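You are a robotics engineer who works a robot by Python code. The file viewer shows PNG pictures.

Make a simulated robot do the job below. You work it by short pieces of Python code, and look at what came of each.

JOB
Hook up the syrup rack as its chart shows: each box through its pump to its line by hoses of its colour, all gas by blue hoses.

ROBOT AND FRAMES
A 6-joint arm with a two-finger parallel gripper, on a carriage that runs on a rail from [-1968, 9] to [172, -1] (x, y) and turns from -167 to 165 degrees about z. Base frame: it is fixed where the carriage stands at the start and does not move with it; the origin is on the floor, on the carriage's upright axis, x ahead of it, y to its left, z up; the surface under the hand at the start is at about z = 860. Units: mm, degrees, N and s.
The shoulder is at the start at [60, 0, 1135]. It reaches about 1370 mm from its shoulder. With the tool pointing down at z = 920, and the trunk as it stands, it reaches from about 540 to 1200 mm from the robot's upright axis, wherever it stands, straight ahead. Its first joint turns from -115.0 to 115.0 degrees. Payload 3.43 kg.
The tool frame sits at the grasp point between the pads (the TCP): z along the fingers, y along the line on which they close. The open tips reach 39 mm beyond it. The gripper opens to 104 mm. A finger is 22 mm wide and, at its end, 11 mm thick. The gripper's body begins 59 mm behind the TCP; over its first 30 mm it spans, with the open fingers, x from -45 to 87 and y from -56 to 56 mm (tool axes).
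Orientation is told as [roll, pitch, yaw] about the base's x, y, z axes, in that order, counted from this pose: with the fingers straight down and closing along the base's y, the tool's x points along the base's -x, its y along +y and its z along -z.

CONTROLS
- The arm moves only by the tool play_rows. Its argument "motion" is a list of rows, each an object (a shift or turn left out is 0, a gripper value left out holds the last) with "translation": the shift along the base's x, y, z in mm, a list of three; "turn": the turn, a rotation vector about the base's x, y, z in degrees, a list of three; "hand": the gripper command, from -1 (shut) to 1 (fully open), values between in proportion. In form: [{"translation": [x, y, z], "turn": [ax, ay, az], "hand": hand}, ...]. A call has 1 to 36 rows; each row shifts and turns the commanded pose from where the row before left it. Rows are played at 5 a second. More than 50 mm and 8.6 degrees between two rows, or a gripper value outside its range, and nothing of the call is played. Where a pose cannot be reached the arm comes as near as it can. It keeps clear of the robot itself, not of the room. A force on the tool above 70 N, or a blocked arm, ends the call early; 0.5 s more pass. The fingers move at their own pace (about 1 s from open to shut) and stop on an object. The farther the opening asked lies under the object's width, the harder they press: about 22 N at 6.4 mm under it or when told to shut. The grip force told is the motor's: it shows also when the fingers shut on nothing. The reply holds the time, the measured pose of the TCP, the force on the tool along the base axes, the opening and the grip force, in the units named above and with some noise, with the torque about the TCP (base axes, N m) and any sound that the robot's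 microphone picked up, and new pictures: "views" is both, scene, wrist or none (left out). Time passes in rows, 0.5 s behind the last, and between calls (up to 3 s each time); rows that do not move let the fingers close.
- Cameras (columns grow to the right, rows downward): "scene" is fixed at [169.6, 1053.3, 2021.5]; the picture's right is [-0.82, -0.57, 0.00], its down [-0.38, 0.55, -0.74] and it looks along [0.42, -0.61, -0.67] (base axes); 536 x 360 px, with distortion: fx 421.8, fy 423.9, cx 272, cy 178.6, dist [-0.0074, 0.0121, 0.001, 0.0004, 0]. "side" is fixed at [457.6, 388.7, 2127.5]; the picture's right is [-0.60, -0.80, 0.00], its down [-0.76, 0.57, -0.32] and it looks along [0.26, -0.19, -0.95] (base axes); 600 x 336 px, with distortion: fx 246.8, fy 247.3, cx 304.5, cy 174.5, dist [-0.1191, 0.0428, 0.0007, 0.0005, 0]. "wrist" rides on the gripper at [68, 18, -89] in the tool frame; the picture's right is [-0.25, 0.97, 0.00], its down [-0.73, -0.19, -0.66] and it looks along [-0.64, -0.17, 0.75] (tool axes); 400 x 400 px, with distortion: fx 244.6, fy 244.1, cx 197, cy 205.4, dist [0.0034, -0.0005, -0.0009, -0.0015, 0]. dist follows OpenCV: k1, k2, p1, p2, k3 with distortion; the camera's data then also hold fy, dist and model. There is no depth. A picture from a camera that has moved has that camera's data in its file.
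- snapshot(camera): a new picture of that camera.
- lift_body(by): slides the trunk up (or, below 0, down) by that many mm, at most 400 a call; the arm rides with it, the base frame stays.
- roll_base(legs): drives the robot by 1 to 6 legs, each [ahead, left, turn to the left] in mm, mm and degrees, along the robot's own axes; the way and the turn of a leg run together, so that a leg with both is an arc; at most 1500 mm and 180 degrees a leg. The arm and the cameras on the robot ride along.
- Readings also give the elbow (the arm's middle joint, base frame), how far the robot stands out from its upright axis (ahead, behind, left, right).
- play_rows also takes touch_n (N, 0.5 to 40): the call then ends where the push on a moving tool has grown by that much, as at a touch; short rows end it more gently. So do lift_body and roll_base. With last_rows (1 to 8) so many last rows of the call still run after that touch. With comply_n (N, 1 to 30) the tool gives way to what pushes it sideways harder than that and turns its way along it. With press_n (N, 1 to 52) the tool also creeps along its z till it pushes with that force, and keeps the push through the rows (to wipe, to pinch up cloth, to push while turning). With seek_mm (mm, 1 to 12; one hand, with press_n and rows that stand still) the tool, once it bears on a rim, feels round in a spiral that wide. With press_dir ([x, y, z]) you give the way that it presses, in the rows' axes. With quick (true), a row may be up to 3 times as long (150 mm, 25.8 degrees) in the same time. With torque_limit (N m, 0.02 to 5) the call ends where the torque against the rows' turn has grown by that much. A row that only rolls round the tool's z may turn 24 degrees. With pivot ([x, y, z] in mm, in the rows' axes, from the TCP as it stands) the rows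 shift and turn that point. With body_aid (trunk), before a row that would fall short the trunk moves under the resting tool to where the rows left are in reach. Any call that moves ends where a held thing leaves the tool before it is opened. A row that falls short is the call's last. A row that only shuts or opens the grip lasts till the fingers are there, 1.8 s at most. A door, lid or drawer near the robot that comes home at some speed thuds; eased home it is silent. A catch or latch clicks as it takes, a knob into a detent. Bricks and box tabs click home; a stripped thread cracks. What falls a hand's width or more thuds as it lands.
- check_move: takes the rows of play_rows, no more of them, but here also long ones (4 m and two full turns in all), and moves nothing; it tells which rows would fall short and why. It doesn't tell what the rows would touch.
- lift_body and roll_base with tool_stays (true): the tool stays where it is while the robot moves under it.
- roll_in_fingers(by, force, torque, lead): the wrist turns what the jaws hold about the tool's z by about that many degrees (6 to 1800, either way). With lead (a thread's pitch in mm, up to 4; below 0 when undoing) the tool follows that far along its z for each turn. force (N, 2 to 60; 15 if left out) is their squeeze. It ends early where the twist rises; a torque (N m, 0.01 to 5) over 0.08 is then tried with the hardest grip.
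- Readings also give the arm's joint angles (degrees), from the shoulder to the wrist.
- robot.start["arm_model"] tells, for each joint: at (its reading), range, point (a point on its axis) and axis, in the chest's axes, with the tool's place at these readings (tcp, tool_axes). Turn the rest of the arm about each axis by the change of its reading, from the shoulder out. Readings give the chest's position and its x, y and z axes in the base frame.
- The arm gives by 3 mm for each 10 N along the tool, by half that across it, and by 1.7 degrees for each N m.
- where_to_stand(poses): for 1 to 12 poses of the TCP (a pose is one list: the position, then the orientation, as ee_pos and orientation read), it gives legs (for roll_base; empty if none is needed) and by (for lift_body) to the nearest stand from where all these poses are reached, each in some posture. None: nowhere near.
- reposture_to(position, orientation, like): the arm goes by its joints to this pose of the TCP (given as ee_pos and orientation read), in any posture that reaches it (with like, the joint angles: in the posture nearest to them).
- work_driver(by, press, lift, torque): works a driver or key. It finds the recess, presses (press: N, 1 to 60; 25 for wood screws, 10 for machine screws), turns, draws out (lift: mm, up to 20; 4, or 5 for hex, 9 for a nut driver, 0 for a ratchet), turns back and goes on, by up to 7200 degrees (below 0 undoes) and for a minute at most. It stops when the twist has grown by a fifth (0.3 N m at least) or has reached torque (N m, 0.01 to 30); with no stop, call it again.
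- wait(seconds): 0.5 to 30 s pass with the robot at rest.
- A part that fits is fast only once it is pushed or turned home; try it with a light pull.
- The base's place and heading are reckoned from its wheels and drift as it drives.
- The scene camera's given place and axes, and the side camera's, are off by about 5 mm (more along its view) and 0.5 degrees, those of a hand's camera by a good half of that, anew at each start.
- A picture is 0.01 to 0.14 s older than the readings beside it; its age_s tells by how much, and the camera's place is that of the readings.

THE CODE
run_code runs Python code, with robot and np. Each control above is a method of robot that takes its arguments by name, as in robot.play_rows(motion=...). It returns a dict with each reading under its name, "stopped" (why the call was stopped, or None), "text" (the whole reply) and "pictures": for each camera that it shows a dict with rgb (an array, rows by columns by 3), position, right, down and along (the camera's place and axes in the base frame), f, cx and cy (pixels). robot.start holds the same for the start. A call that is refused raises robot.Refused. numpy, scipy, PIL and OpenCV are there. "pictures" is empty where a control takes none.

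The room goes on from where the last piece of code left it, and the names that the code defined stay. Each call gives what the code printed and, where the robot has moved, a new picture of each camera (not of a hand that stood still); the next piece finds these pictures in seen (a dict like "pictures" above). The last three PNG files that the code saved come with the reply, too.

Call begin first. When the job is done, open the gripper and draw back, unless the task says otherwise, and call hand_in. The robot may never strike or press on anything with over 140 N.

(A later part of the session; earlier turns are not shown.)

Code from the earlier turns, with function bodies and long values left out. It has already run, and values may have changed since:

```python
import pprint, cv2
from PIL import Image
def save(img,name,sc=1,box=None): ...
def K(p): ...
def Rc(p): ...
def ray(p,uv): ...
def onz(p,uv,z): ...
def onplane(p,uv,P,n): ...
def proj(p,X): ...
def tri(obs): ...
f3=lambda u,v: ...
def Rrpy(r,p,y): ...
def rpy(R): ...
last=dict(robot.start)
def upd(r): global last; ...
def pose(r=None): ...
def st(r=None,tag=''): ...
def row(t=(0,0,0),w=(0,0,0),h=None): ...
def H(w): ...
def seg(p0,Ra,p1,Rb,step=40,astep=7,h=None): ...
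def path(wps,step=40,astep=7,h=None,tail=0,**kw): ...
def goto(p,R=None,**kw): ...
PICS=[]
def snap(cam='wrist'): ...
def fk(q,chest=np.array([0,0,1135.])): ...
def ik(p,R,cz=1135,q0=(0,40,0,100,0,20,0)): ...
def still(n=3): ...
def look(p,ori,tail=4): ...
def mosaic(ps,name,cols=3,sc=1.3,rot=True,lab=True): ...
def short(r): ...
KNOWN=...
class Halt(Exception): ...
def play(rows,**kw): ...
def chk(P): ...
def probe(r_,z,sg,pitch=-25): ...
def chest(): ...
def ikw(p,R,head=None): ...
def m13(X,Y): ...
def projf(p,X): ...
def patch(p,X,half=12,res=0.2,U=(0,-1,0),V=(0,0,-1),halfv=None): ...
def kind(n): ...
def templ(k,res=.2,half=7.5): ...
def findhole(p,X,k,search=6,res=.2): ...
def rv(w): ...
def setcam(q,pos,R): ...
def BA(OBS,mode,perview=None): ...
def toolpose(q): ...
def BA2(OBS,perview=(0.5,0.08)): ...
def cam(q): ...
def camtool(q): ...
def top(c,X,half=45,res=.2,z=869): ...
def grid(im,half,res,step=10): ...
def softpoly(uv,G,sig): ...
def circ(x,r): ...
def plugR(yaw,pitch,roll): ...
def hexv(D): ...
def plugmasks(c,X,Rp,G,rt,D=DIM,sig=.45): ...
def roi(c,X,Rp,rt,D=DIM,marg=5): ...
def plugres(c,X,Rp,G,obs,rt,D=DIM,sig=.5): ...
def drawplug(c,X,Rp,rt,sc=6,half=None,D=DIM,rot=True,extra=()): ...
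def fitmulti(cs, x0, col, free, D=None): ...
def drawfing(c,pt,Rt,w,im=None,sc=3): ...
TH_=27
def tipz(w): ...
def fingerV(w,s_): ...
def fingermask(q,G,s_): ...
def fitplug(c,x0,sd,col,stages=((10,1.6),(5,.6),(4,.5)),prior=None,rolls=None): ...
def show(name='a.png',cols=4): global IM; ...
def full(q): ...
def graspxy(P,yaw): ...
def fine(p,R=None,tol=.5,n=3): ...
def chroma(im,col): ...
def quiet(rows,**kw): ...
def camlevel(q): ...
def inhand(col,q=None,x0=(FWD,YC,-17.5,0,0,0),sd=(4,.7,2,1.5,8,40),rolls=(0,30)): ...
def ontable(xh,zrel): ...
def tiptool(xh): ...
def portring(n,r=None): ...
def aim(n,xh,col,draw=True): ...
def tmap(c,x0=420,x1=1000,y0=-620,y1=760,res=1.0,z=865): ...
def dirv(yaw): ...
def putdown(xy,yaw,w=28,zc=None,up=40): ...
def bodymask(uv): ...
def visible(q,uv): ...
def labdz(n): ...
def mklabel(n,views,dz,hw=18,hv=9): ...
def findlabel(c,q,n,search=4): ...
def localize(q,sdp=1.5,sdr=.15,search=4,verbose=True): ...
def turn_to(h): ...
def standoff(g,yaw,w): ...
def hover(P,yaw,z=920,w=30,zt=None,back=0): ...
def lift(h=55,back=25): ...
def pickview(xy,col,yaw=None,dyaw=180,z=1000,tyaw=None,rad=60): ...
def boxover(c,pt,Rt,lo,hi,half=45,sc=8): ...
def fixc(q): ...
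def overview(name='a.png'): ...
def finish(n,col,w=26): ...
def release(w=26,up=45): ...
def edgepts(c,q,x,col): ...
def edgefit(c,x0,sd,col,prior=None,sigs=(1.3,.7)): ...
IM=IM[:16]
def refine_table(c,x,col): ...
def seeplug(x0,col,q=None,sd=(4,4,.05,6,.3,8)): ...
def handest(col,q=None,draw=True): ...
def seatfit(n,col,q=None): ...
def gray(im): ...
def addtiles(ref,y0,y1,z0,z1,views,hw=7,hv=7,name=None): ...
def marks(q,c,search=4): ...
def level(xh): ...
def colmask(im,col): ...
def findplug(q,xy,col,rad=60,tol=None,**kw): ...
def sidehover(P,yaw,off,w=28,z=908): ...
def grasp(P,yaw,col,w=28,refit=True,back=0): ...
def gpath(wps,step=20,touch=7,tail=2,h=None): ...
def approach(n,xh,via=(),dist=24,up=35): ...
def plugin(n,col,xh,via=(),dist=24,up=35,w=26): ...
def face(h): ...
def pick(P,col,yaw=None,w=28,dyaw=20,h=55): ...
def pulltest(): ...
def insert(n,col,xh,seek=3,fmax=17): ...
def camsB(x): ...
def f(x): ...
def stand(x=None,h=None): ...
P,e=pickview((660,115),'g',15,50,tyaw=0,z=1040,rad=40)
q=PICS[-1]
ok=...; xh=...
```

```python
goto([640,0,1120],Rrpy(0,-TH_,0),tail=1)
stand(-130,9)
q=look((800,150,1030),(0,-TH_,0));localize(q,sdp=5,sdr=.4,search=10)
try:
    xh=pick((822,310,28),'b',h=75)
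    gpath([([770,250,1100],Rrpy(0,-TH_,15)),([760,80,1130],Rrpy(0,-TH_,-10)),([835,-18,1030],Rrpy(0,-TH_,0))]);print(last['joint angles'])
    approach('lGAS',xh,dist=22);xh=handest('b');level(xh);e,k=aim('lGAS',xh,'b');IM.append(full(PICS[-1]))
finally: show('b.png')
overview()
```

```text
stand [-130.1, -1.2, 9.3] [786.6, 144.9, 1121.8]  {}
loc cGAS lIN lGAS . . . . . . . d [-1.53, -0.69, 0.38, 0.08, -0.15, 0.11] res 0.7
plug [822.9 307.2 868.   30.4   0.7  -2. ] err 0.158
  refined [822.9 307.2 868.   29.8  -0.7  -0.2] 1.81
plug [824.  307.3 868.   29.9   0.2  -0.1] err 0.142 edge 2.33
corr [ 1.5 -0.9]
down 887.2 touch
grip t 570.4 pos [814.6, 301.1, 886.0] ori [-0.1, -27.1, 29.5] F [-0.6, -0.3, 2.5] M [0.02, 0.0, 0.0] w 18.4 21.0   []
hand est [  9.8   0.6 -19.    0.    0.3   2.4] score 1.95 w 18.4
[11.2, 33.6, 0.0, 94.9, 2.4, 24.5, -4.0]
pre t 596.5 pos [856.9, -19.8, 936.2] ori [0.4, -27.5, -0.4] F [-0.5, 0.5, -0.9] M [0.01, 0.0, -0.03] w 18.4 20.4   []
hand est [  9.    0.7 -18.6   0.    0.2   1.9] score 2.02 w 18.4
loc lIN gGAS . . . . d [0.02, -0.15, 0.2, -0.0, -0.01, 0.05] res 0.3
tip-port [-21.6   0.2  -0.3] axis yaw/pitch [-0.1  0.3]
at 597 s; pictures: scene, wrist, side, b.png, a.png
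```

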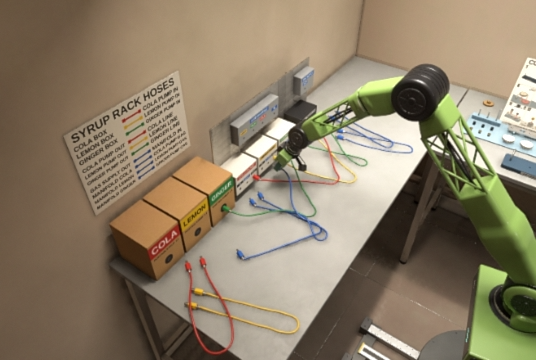

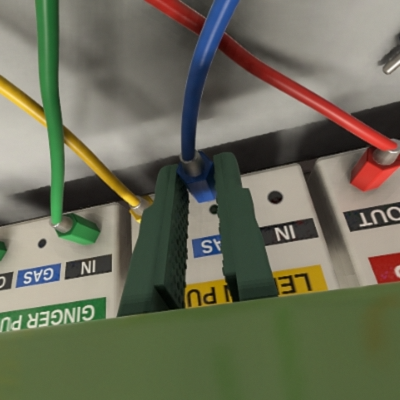

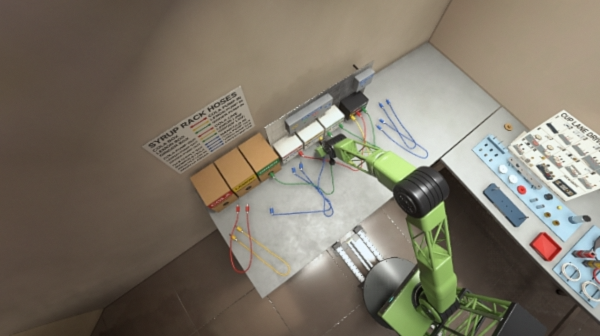

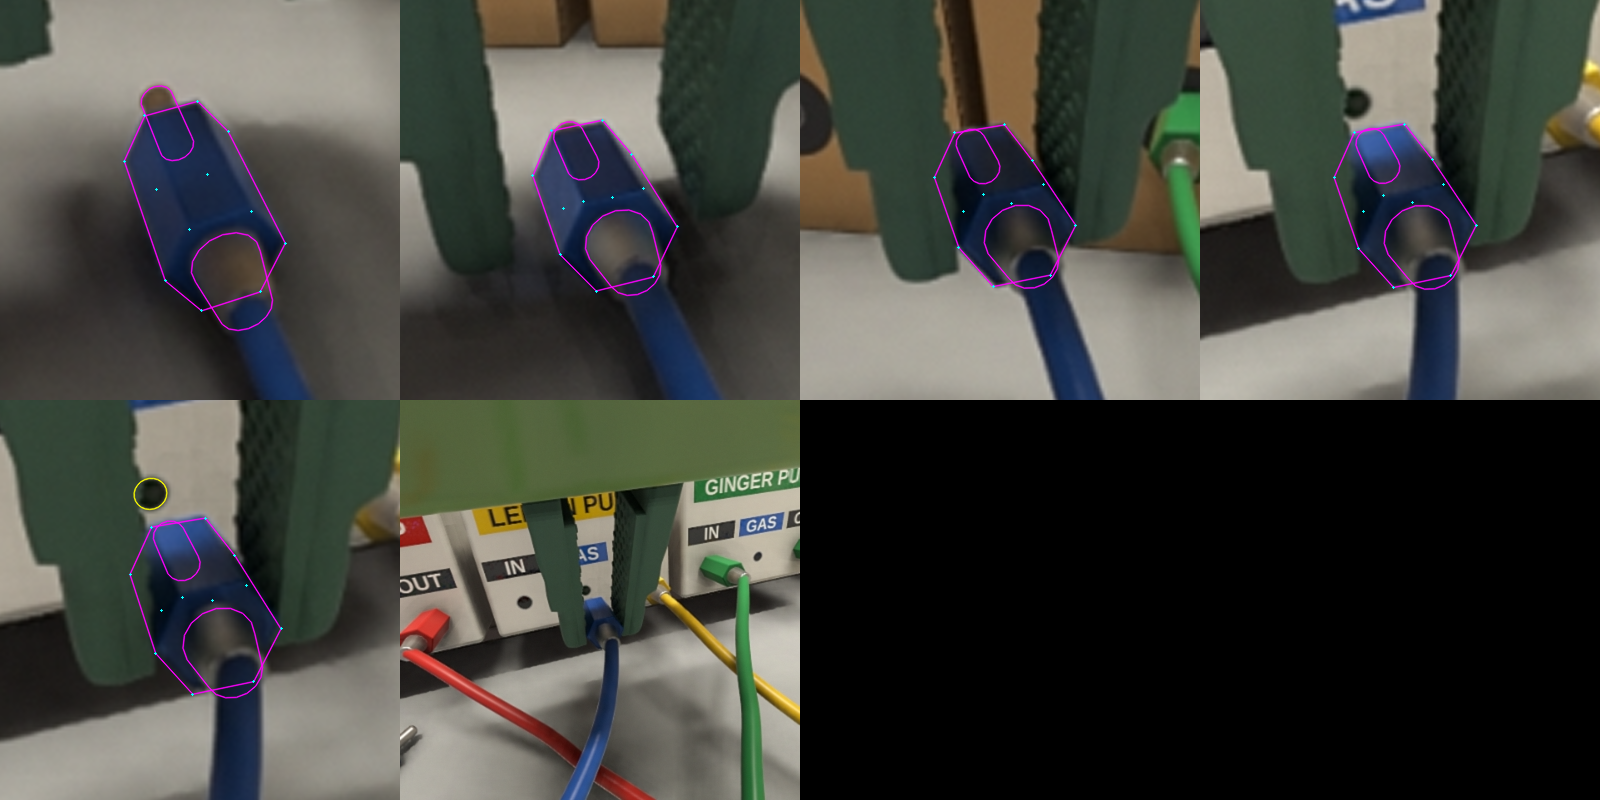

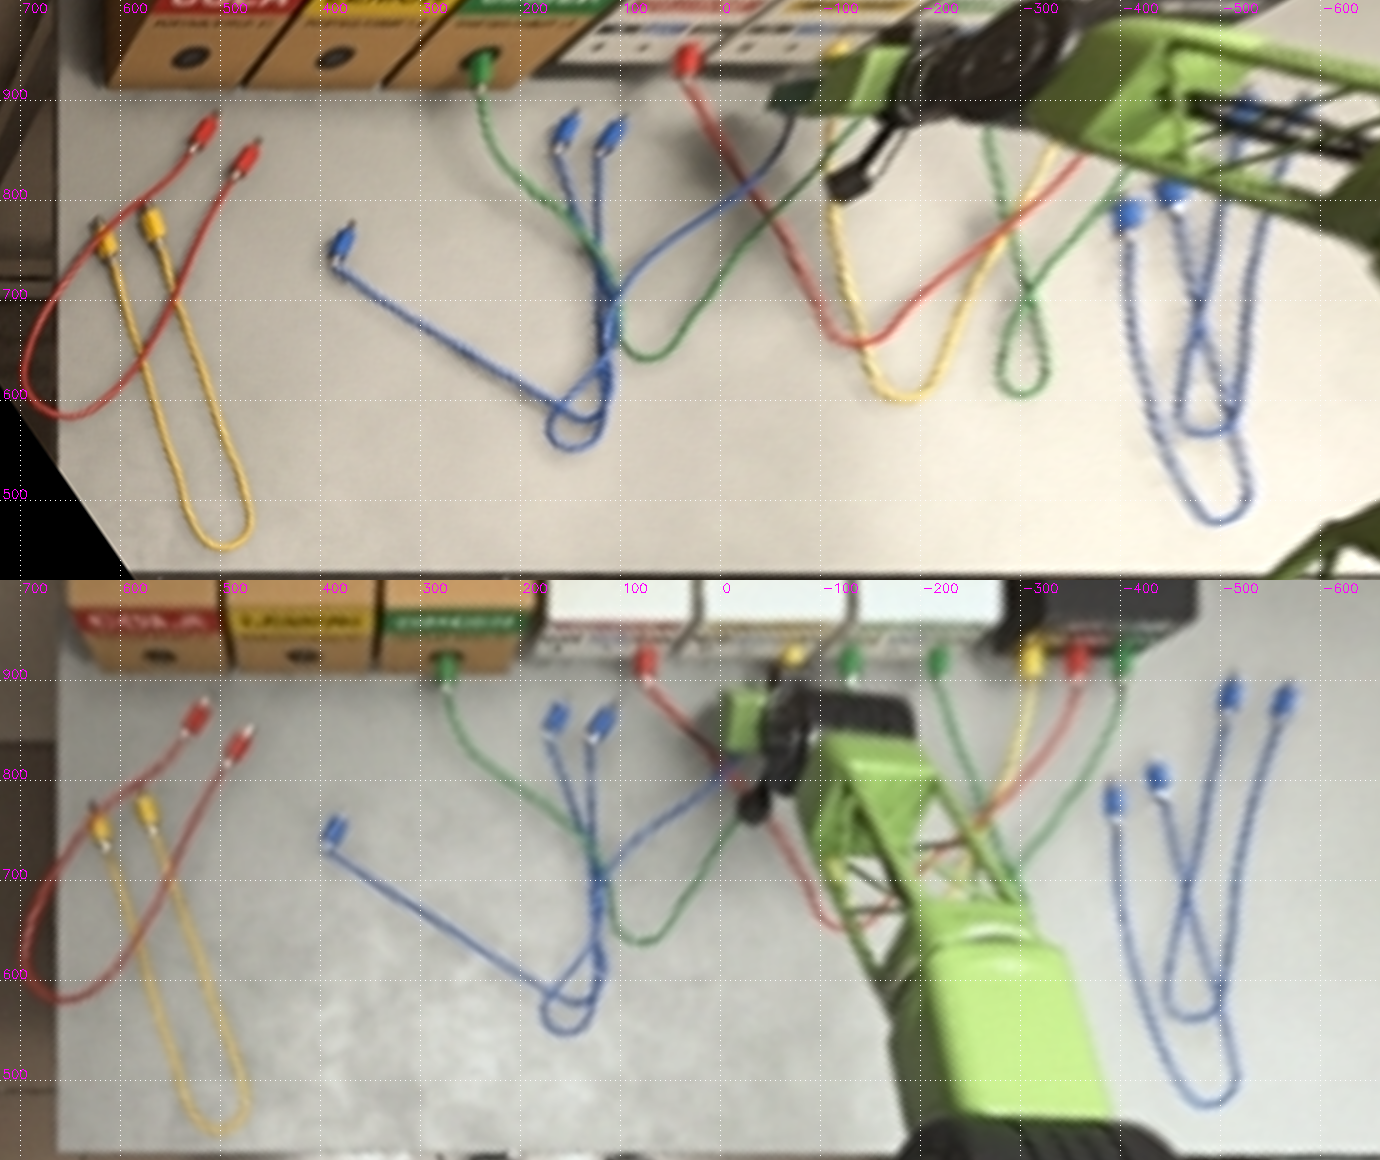

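```python
try:
    ok=insert('lGAS','b',xh)
    if ok: finish('lGAS','b',w=25)
finally: show('b.png')
if ok:
    goto([800,0,1060],Rrpy(0,-TH_,0),h=1)
    q1=look((700,130,1020),(0,15,0));q2=look((690,130,1000),(0,5,60));print(last['joint angles'])
    mosaic([q1,q2],'c.png',2,2)
    Image.fromarray(np.hstack([tmap(cam(q),520,800,20,270,.35) for q in(q1,q2)])).save('a.png')
```

```text
loc lIN gGAS . . . . d [0.02, -0.16, 0.2, -0.0, -0.01, 0.05] res 0.3
tip-port [-21.6   0.2  -0.3] axis yaw/pitch [-0.1  0.3]
loc lIN gGAS . . . . d [0.29, -0.51, -1.2, -0.02, 0.01, 0.03] res 0.2
tip-port [-4.7 -0.3  0. ] axis yaw/pitch [-0.1  0.3]
first push depth 5.8 free [-2.8, 1.5, -1.2]
EXTRA {'heard': 'snap'}
push 14.5 t 604.0 pos [892.8, -19.9, 936.4] ori [0.4, -27.0, -0.3] F [-6.1, 1.7, -0.3] M [0.0, 0.13, -0.03] w 18.4 20.3 STOP: stopped in row 14: the force on the tool changed by as much as was asked; the commanded pose now lies on the row's line, as far along as the tool got [('heard', 'snap')]
loc lIN . . d [-0.38, 0.23, 0.28, -0.04, -0.0, 0.0] res 0.3
tip-port [13.8  0.  -0.5] axis yaw/pitch [-0.1 -0.2]
depth 13.8 heard snap ok True
pull: F [8.78, 2.43, 0.44] dx -0.6 cmd 3.4
back [892.4, -20.5, 936.8] [-1.59, 3.18, -0.34]
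seat lGAS gap 0.1 ang [-0.8 -0.6 59.3] 2.54 marks 17
[-1.0, 32.1, 0.0, 98.6, -5.4, 52.9, -46.2]
at 616 s; pictures: scene, wrist, side, b.png, c.png, a.png
```

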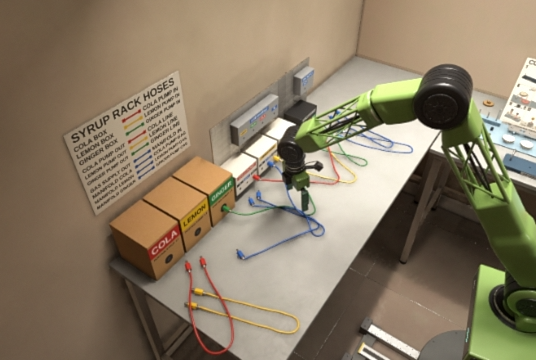

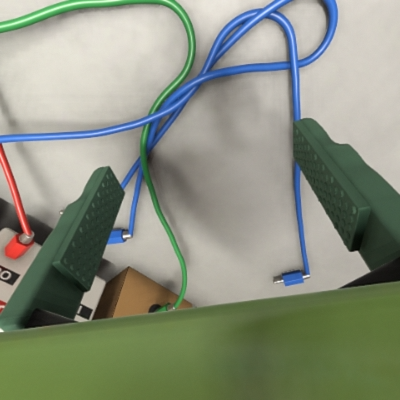

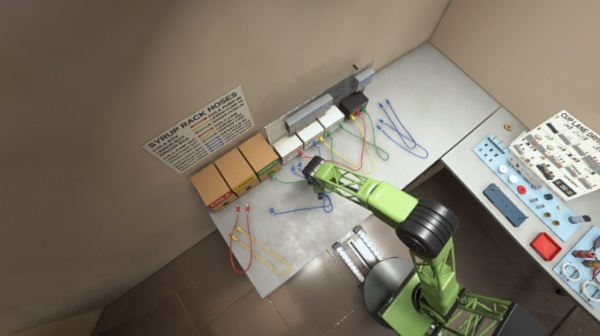

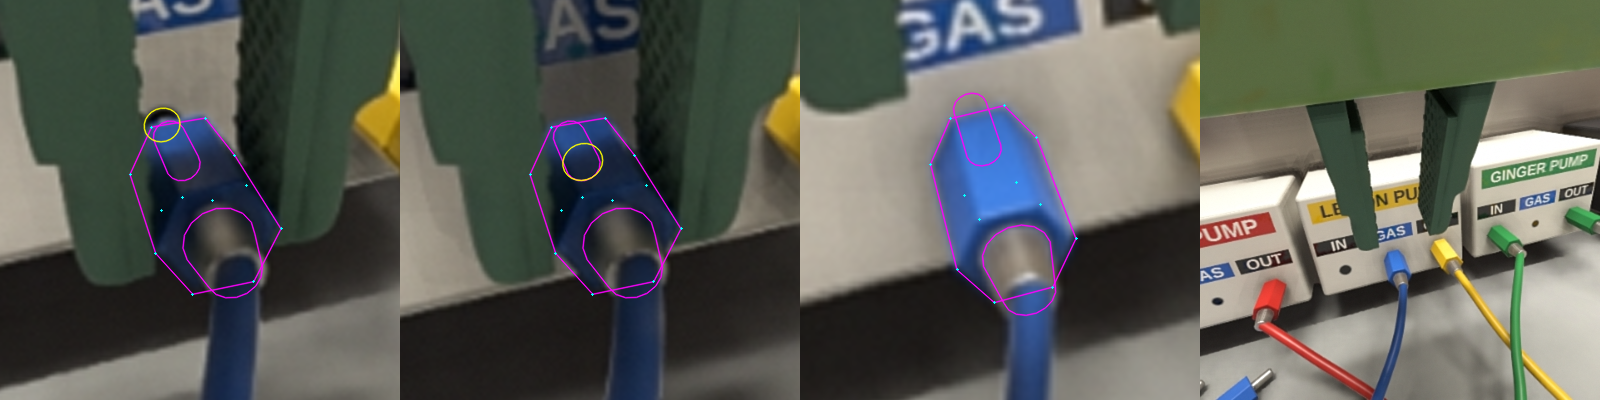

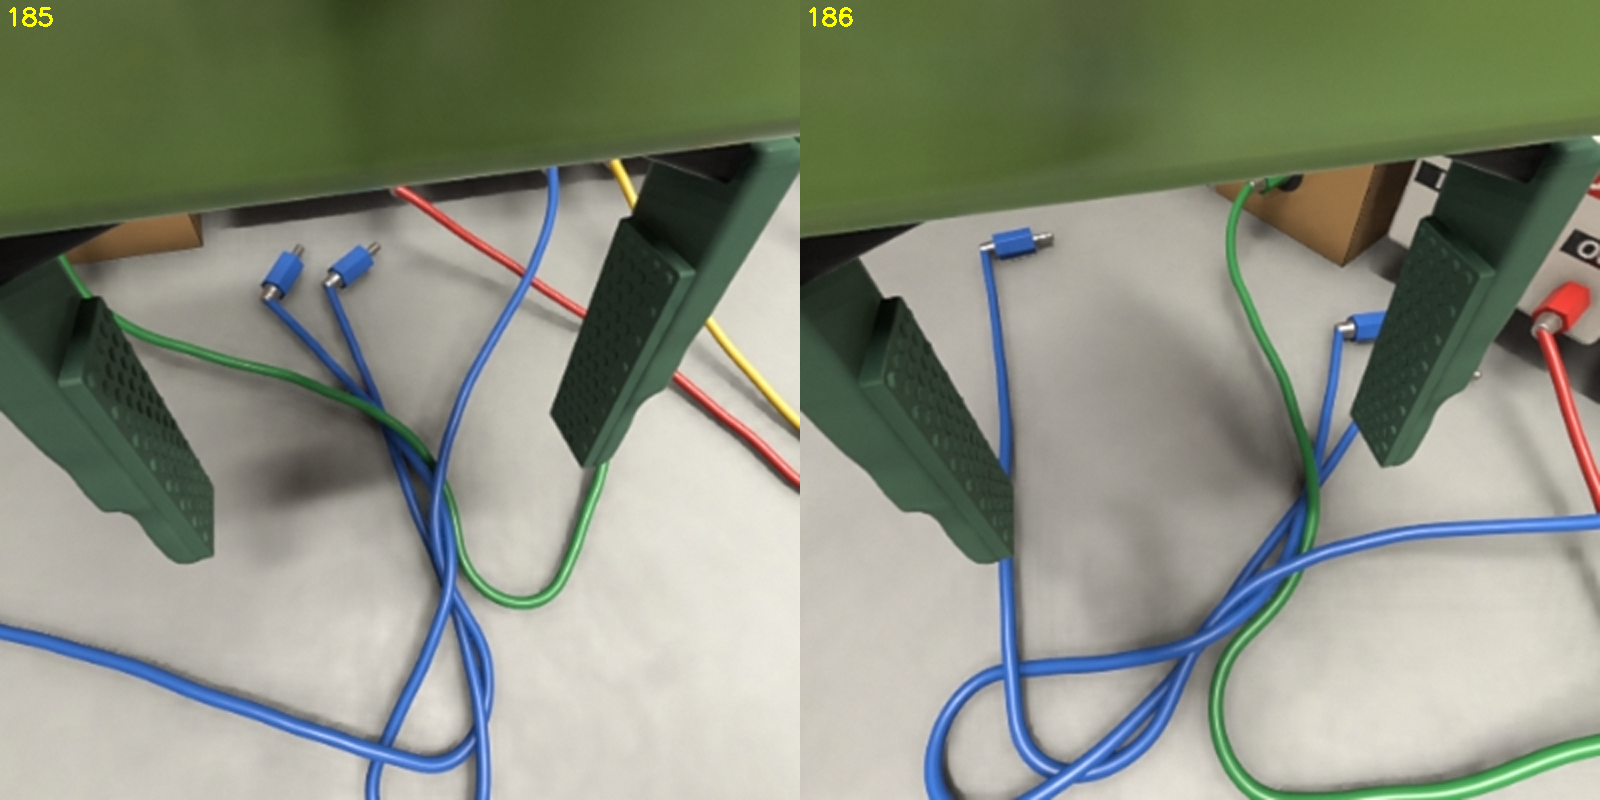

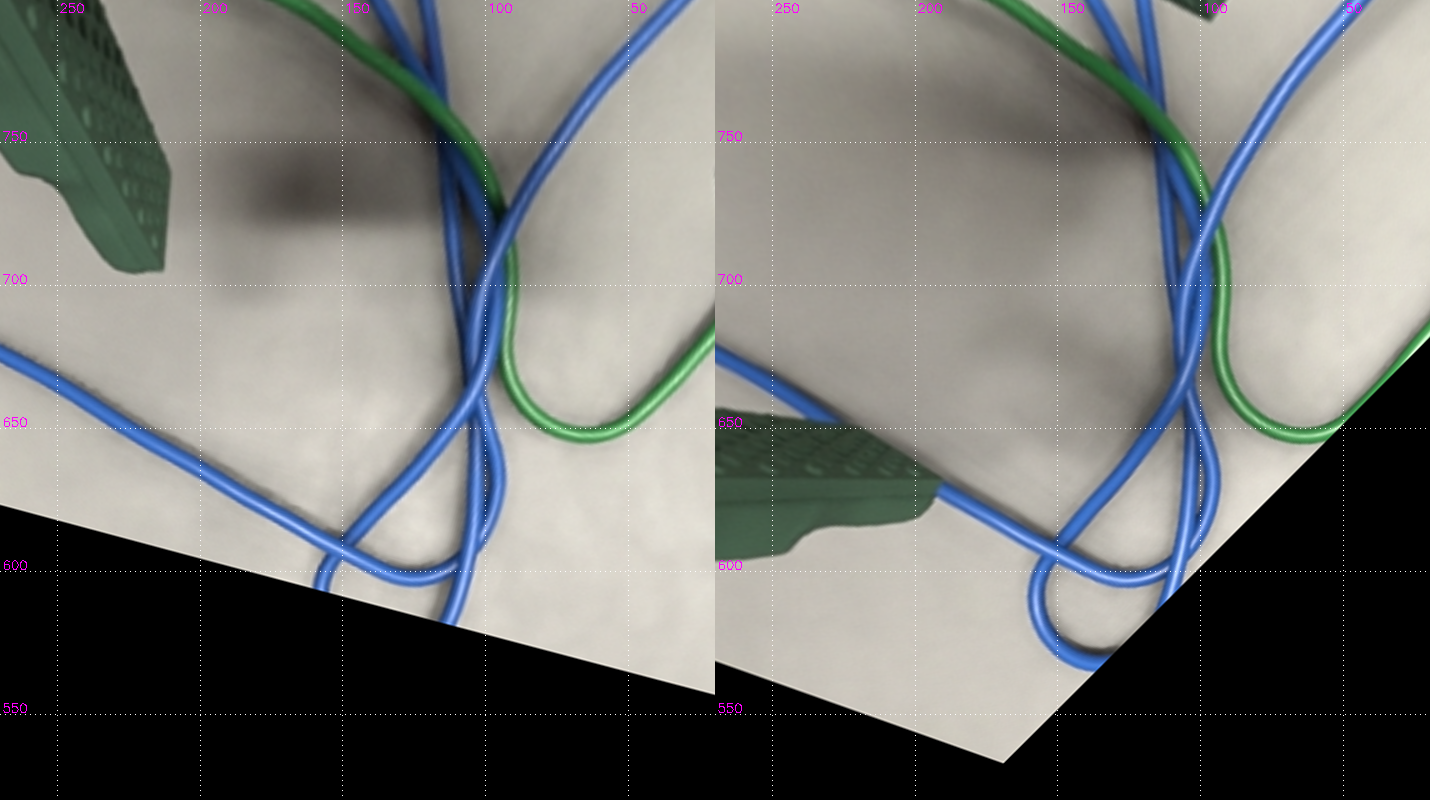

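```python
cands=[]
for q in PICS:
    if q['cam']!='wrist' or q['id']>176: continue
    c=cam(q);uv=projf(c,np.array([[720,245,868],[670,285,868],[670,220,868],[600,260,868.]]));cc=(np.array([670,250,868.])-c['position'])@Rc(c)
    n=((uv>5)&(uv<395)).all(1).sum()
    if cc[2]>30 and n>=2: cands.append((q['id'],n,round(np.linalg.norm(cc))))
print(cands)
ims=[tmap(cam(PICS[i]),540,790,160,360,.4,z=868) for i,n,d in cands][:6]
mosaic(ims,'a.png',3,1,rot=False)
```

```text
[(131, np.int64(4), 305), (132, np.int64(4), 294), (133, np.int64(4), 339), (152, np.int64(2), 76), (162, np.int64(3), 306), (163, np.int64(2), 226), (164, np.int64(2), 209), (165, np.int64(3), 258)]
at 616 s; pictures: a.png
```

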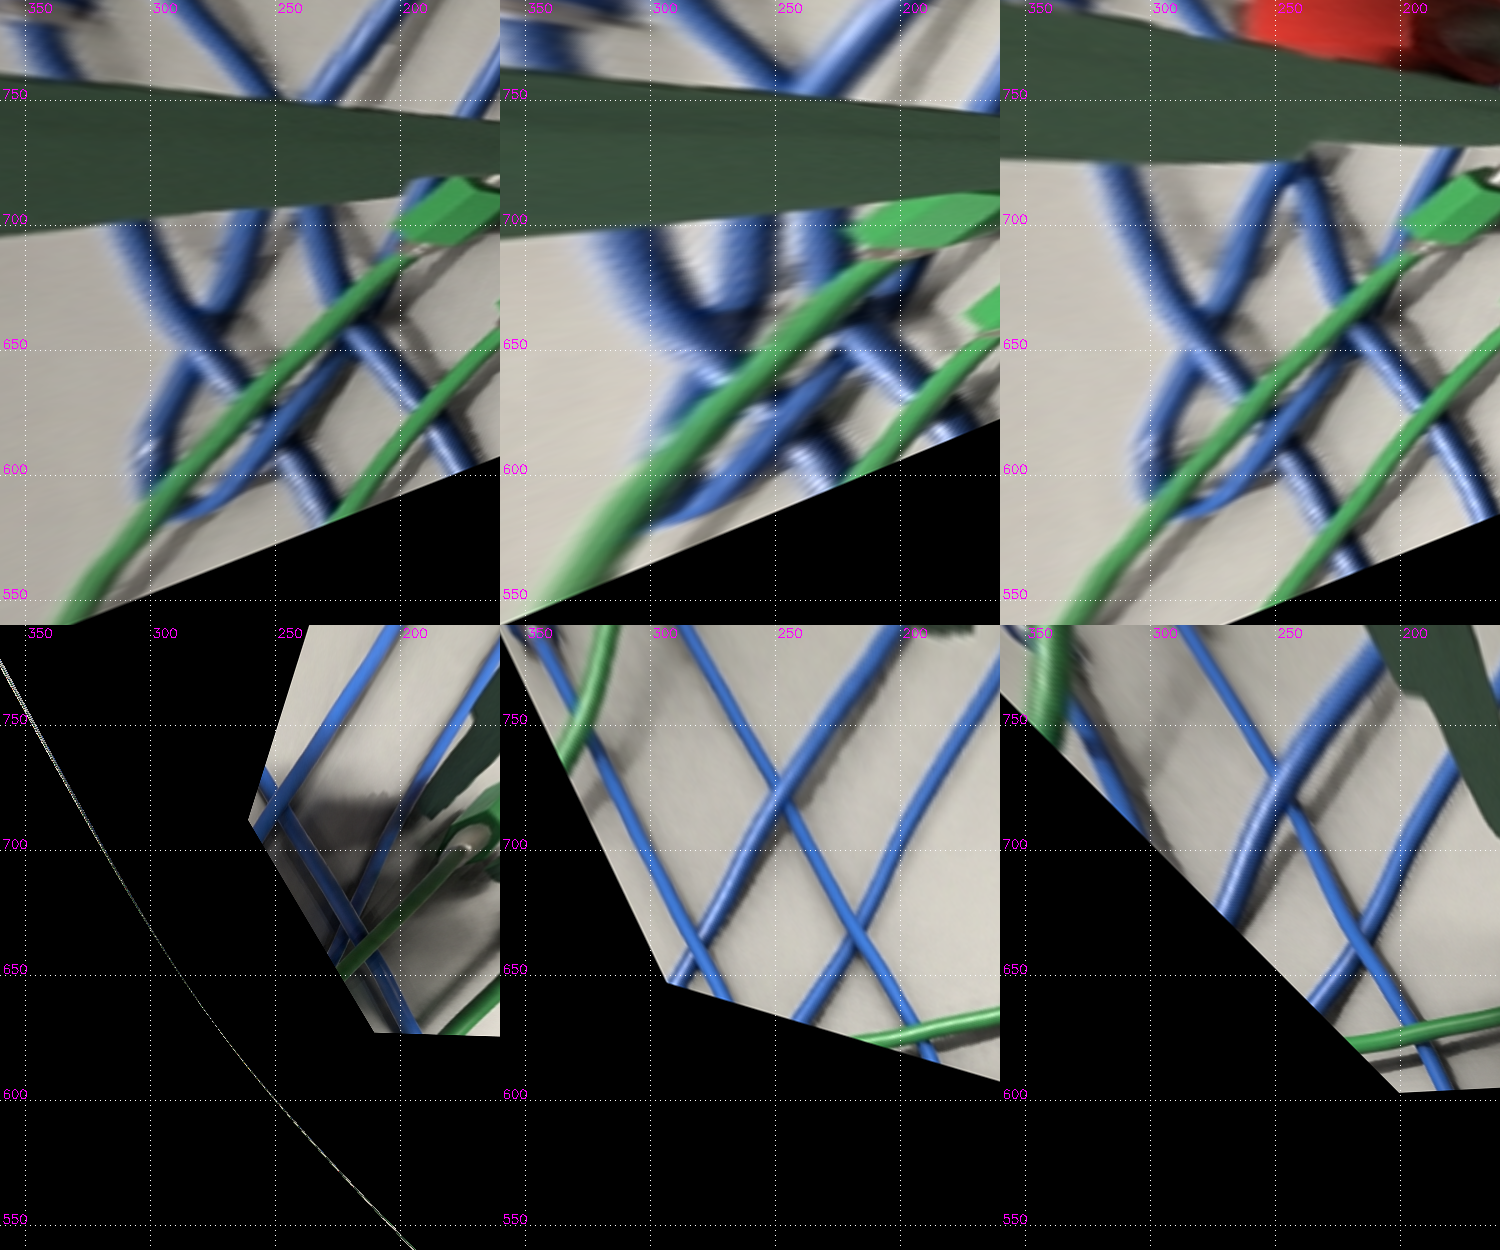

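```python
qa=look((690,100,975),(0,15,0));print(last['joint angles'])
goto([660,110,1010],Rrpy(0,0,40))
qb=look((660,110,965),(0,0,90));print(last['joint angles'])
goto([660,110,1010],Rrpy(0,5,0))
qc=look((660,110,965),(0,0,-80));print(last['joint angles'])
goto([660,110,1020],Rrpy(0,5,0))
def crop(q,X,half=90,sc=4.4):
    u=projf(cam(q),X);M=np.array([[sc,0,half*sc-sc*u[0]],[0,sc,half*sc-sc*u[1]]]);return np.ascontiguousarray(cv2.warpAffine(q['rgb'],M,(int(2*half*sc),)*2,flags=cv2.INTER_CUBIC)[::-1,::-1])
mosaic([crop(q,np.array([665,110,875.]),100,4) for q in(qa,qb,qc,q2)],'b.png',2,1,rot=False)
```

```text
[2.8, 36.2, 0.0, 94.8, 1.6, 63.7, 5.1]
[1.3, 31.0, 0.0, 106.6, 0.1, 42.5, -82.1]
[1.3, 30.9, 0.0, 106.6, 0.1, 42.6, 87.7]
at 632 s; pictures: scene, wrist, side, b.png
```

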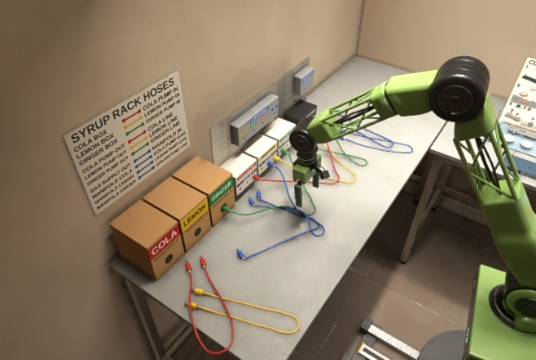

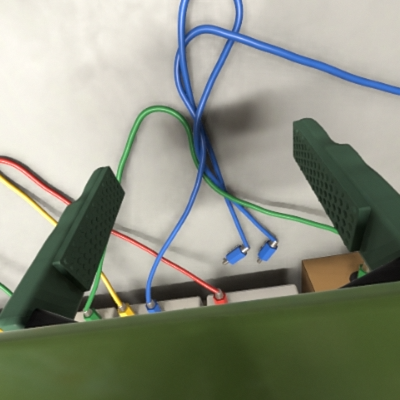

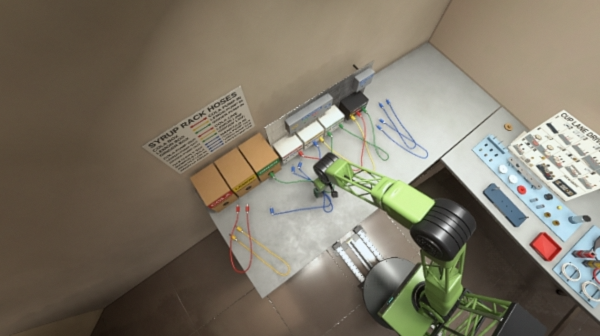

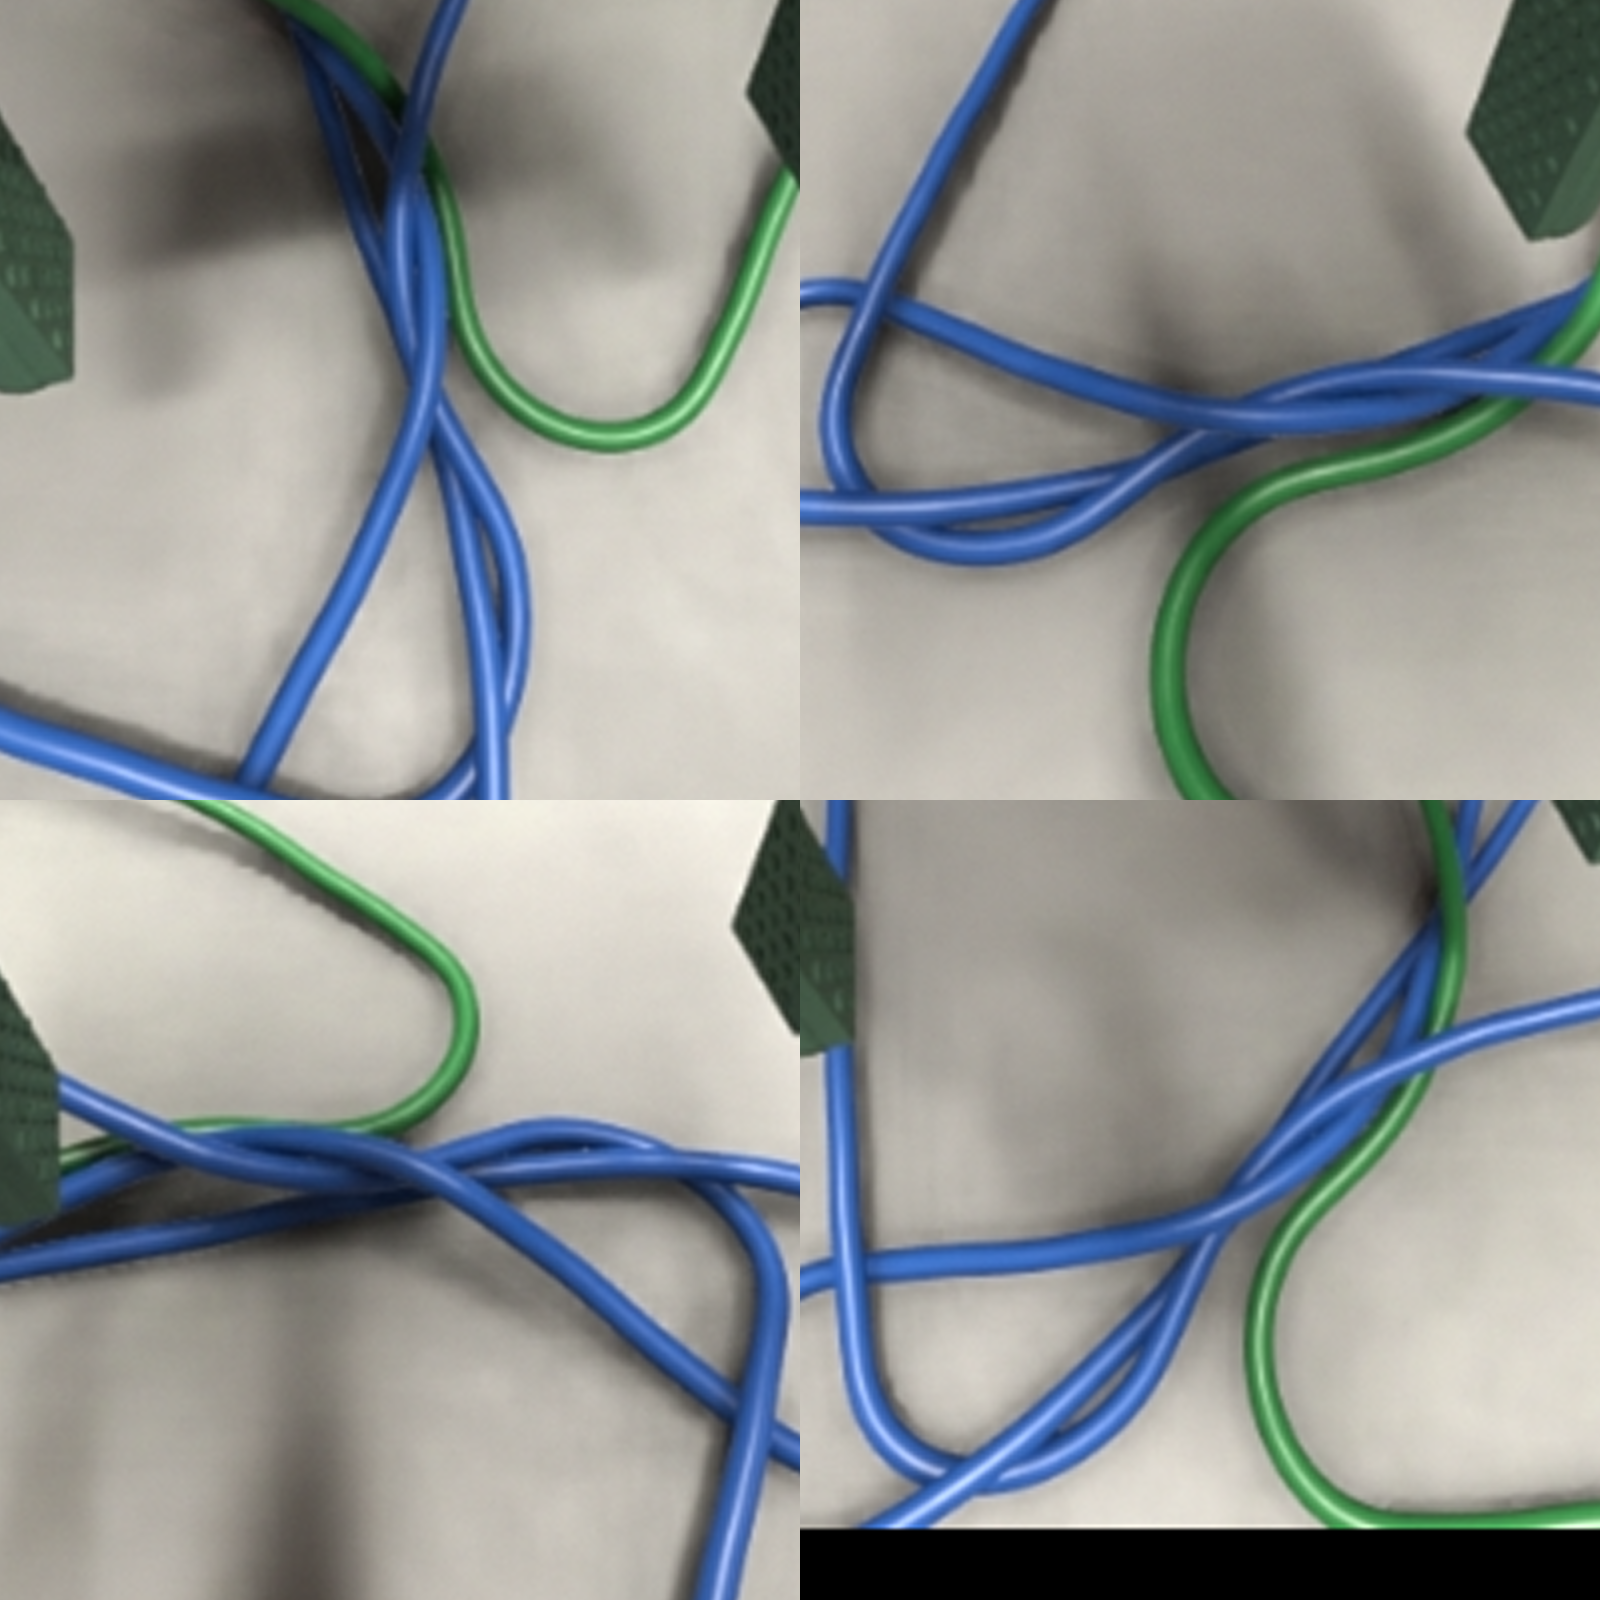

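```python
q1=look((620,130,1020),(0,10,0));q2=look((570,130,1000),(0,0,-90));print(last['joint angles'])
Image.fromarray(np.hstack([tmap(cam(q),500,700,30,230,.3,z=866) for q in(q1,q2)])).save('a.png');mosaic([q1,q2],'b.png',2,1.5)
```

```text
[-1.4, 23.6, 0.0, 115.4, 0.2, 40.9, 100.3]
at 637 s; pictures: scene, wrist, side, a.png, b.png
```

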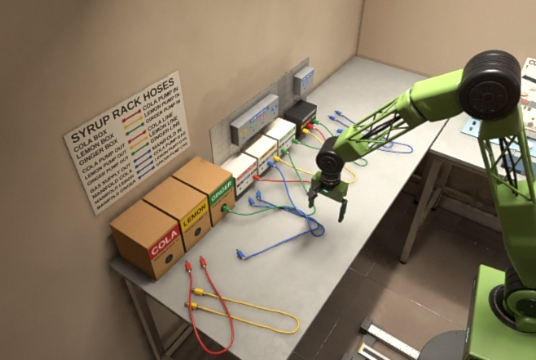

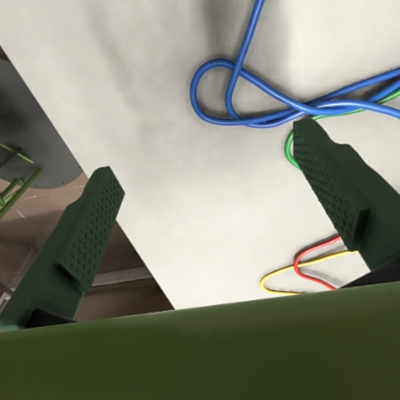

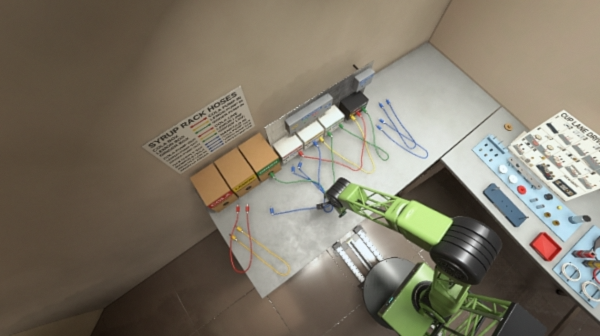

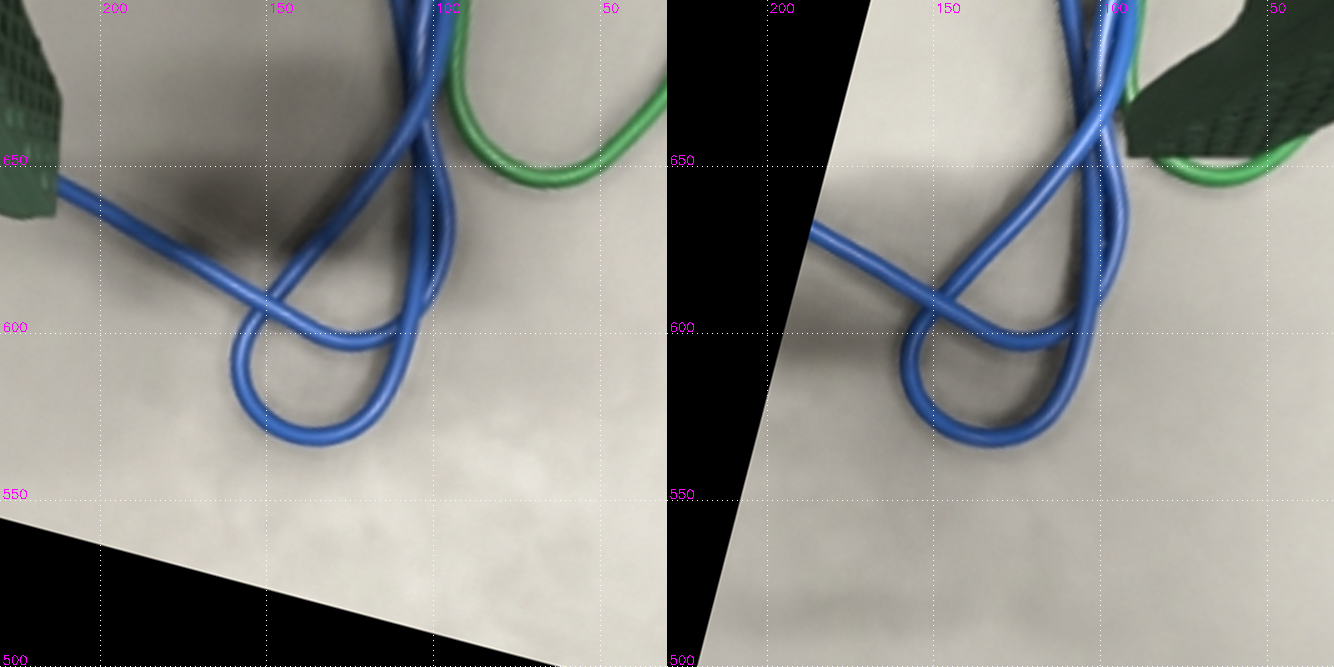

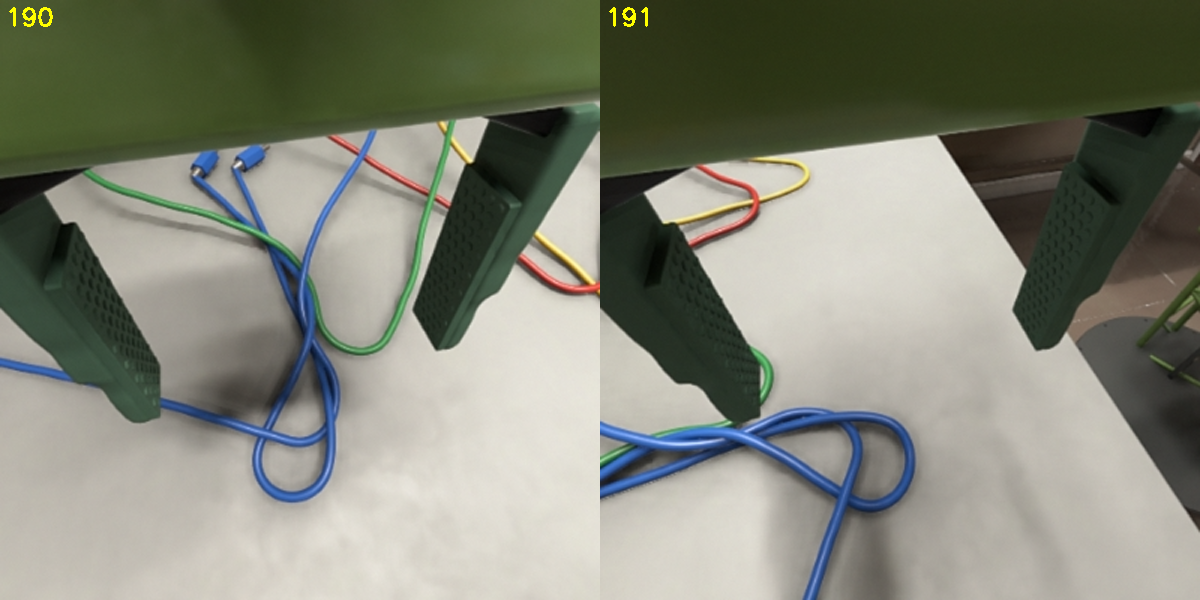

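```python
Rv=Rrpy(0,0,-90)
goto([568,134,930],Rv,h=H(17),tail=2);goto([568,134,900],Rv,tail=2,step=10);st();IM.append(full(snap()))
r=quiet([row((0,0,-2))]*6+[row((0,0,-1))]*10,touch_n=2.5);st()
IM.append(full(snap()))
if r['ee_pos'][2]<885:
    r=quiet([row((0,0,-1.2),h=H(10)),row((0,0,-1.0),h=-1),row(),row()]);st()
    gpath([([555,128,900],None)],step=6,touch=5);st();IM.append(full(snap()))
    gpath([([510,100,925],Rrpy(0,0,-70))],step=10,touch=4);st();IM.append(full(snap()))
show('b.png');overview()
```

```text
t 639.2 pos [568.4, 132.2, 902.1] ori [-0.4, 0.1, -90.1] F [-0.3, -0.4, 0.2] M [-0.01, 0.02, 0.01] w 17.1 0.1   []
 t 642.5 pos [569.2, 132.0, 883.5] ori [-0.3, 0.1, -90.1] F [-0.8, 1.3, 0.3] M [0.04, -0.01, -0.02] w 17.1 0.1 STOP: stopped in row 14: the force on the tool changed by as much as was asked; the commanded pose now lies on the row's line, as far along as the tool got []
 t 643.3 pos [569.7, 131.3, 881.4] ori [0.1, 0.4, -90.1] F [0.9, 0.6, 0.9] M [-0.01, 0.0, 0.02] w 5.0 21.7   []
 t 644.8 pos [554.2, 128.8, 900.1] ori [0.1, 0.4, -90.1] F [1.2, -0.9, 0.0] M [0.0, 0.01, -0.01] w 5.0 21.6   []
 t 647.7 pos [510.0, 100.6, 924.2] ori [0.0, -0.7, -70.0] F [1.2, 1.3, -0.6] M [-0.02, -0.05, -0.02] w 5.0 21.4   []
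at 648 s; pictures: scene, wrist, side, b.png, a.png
```

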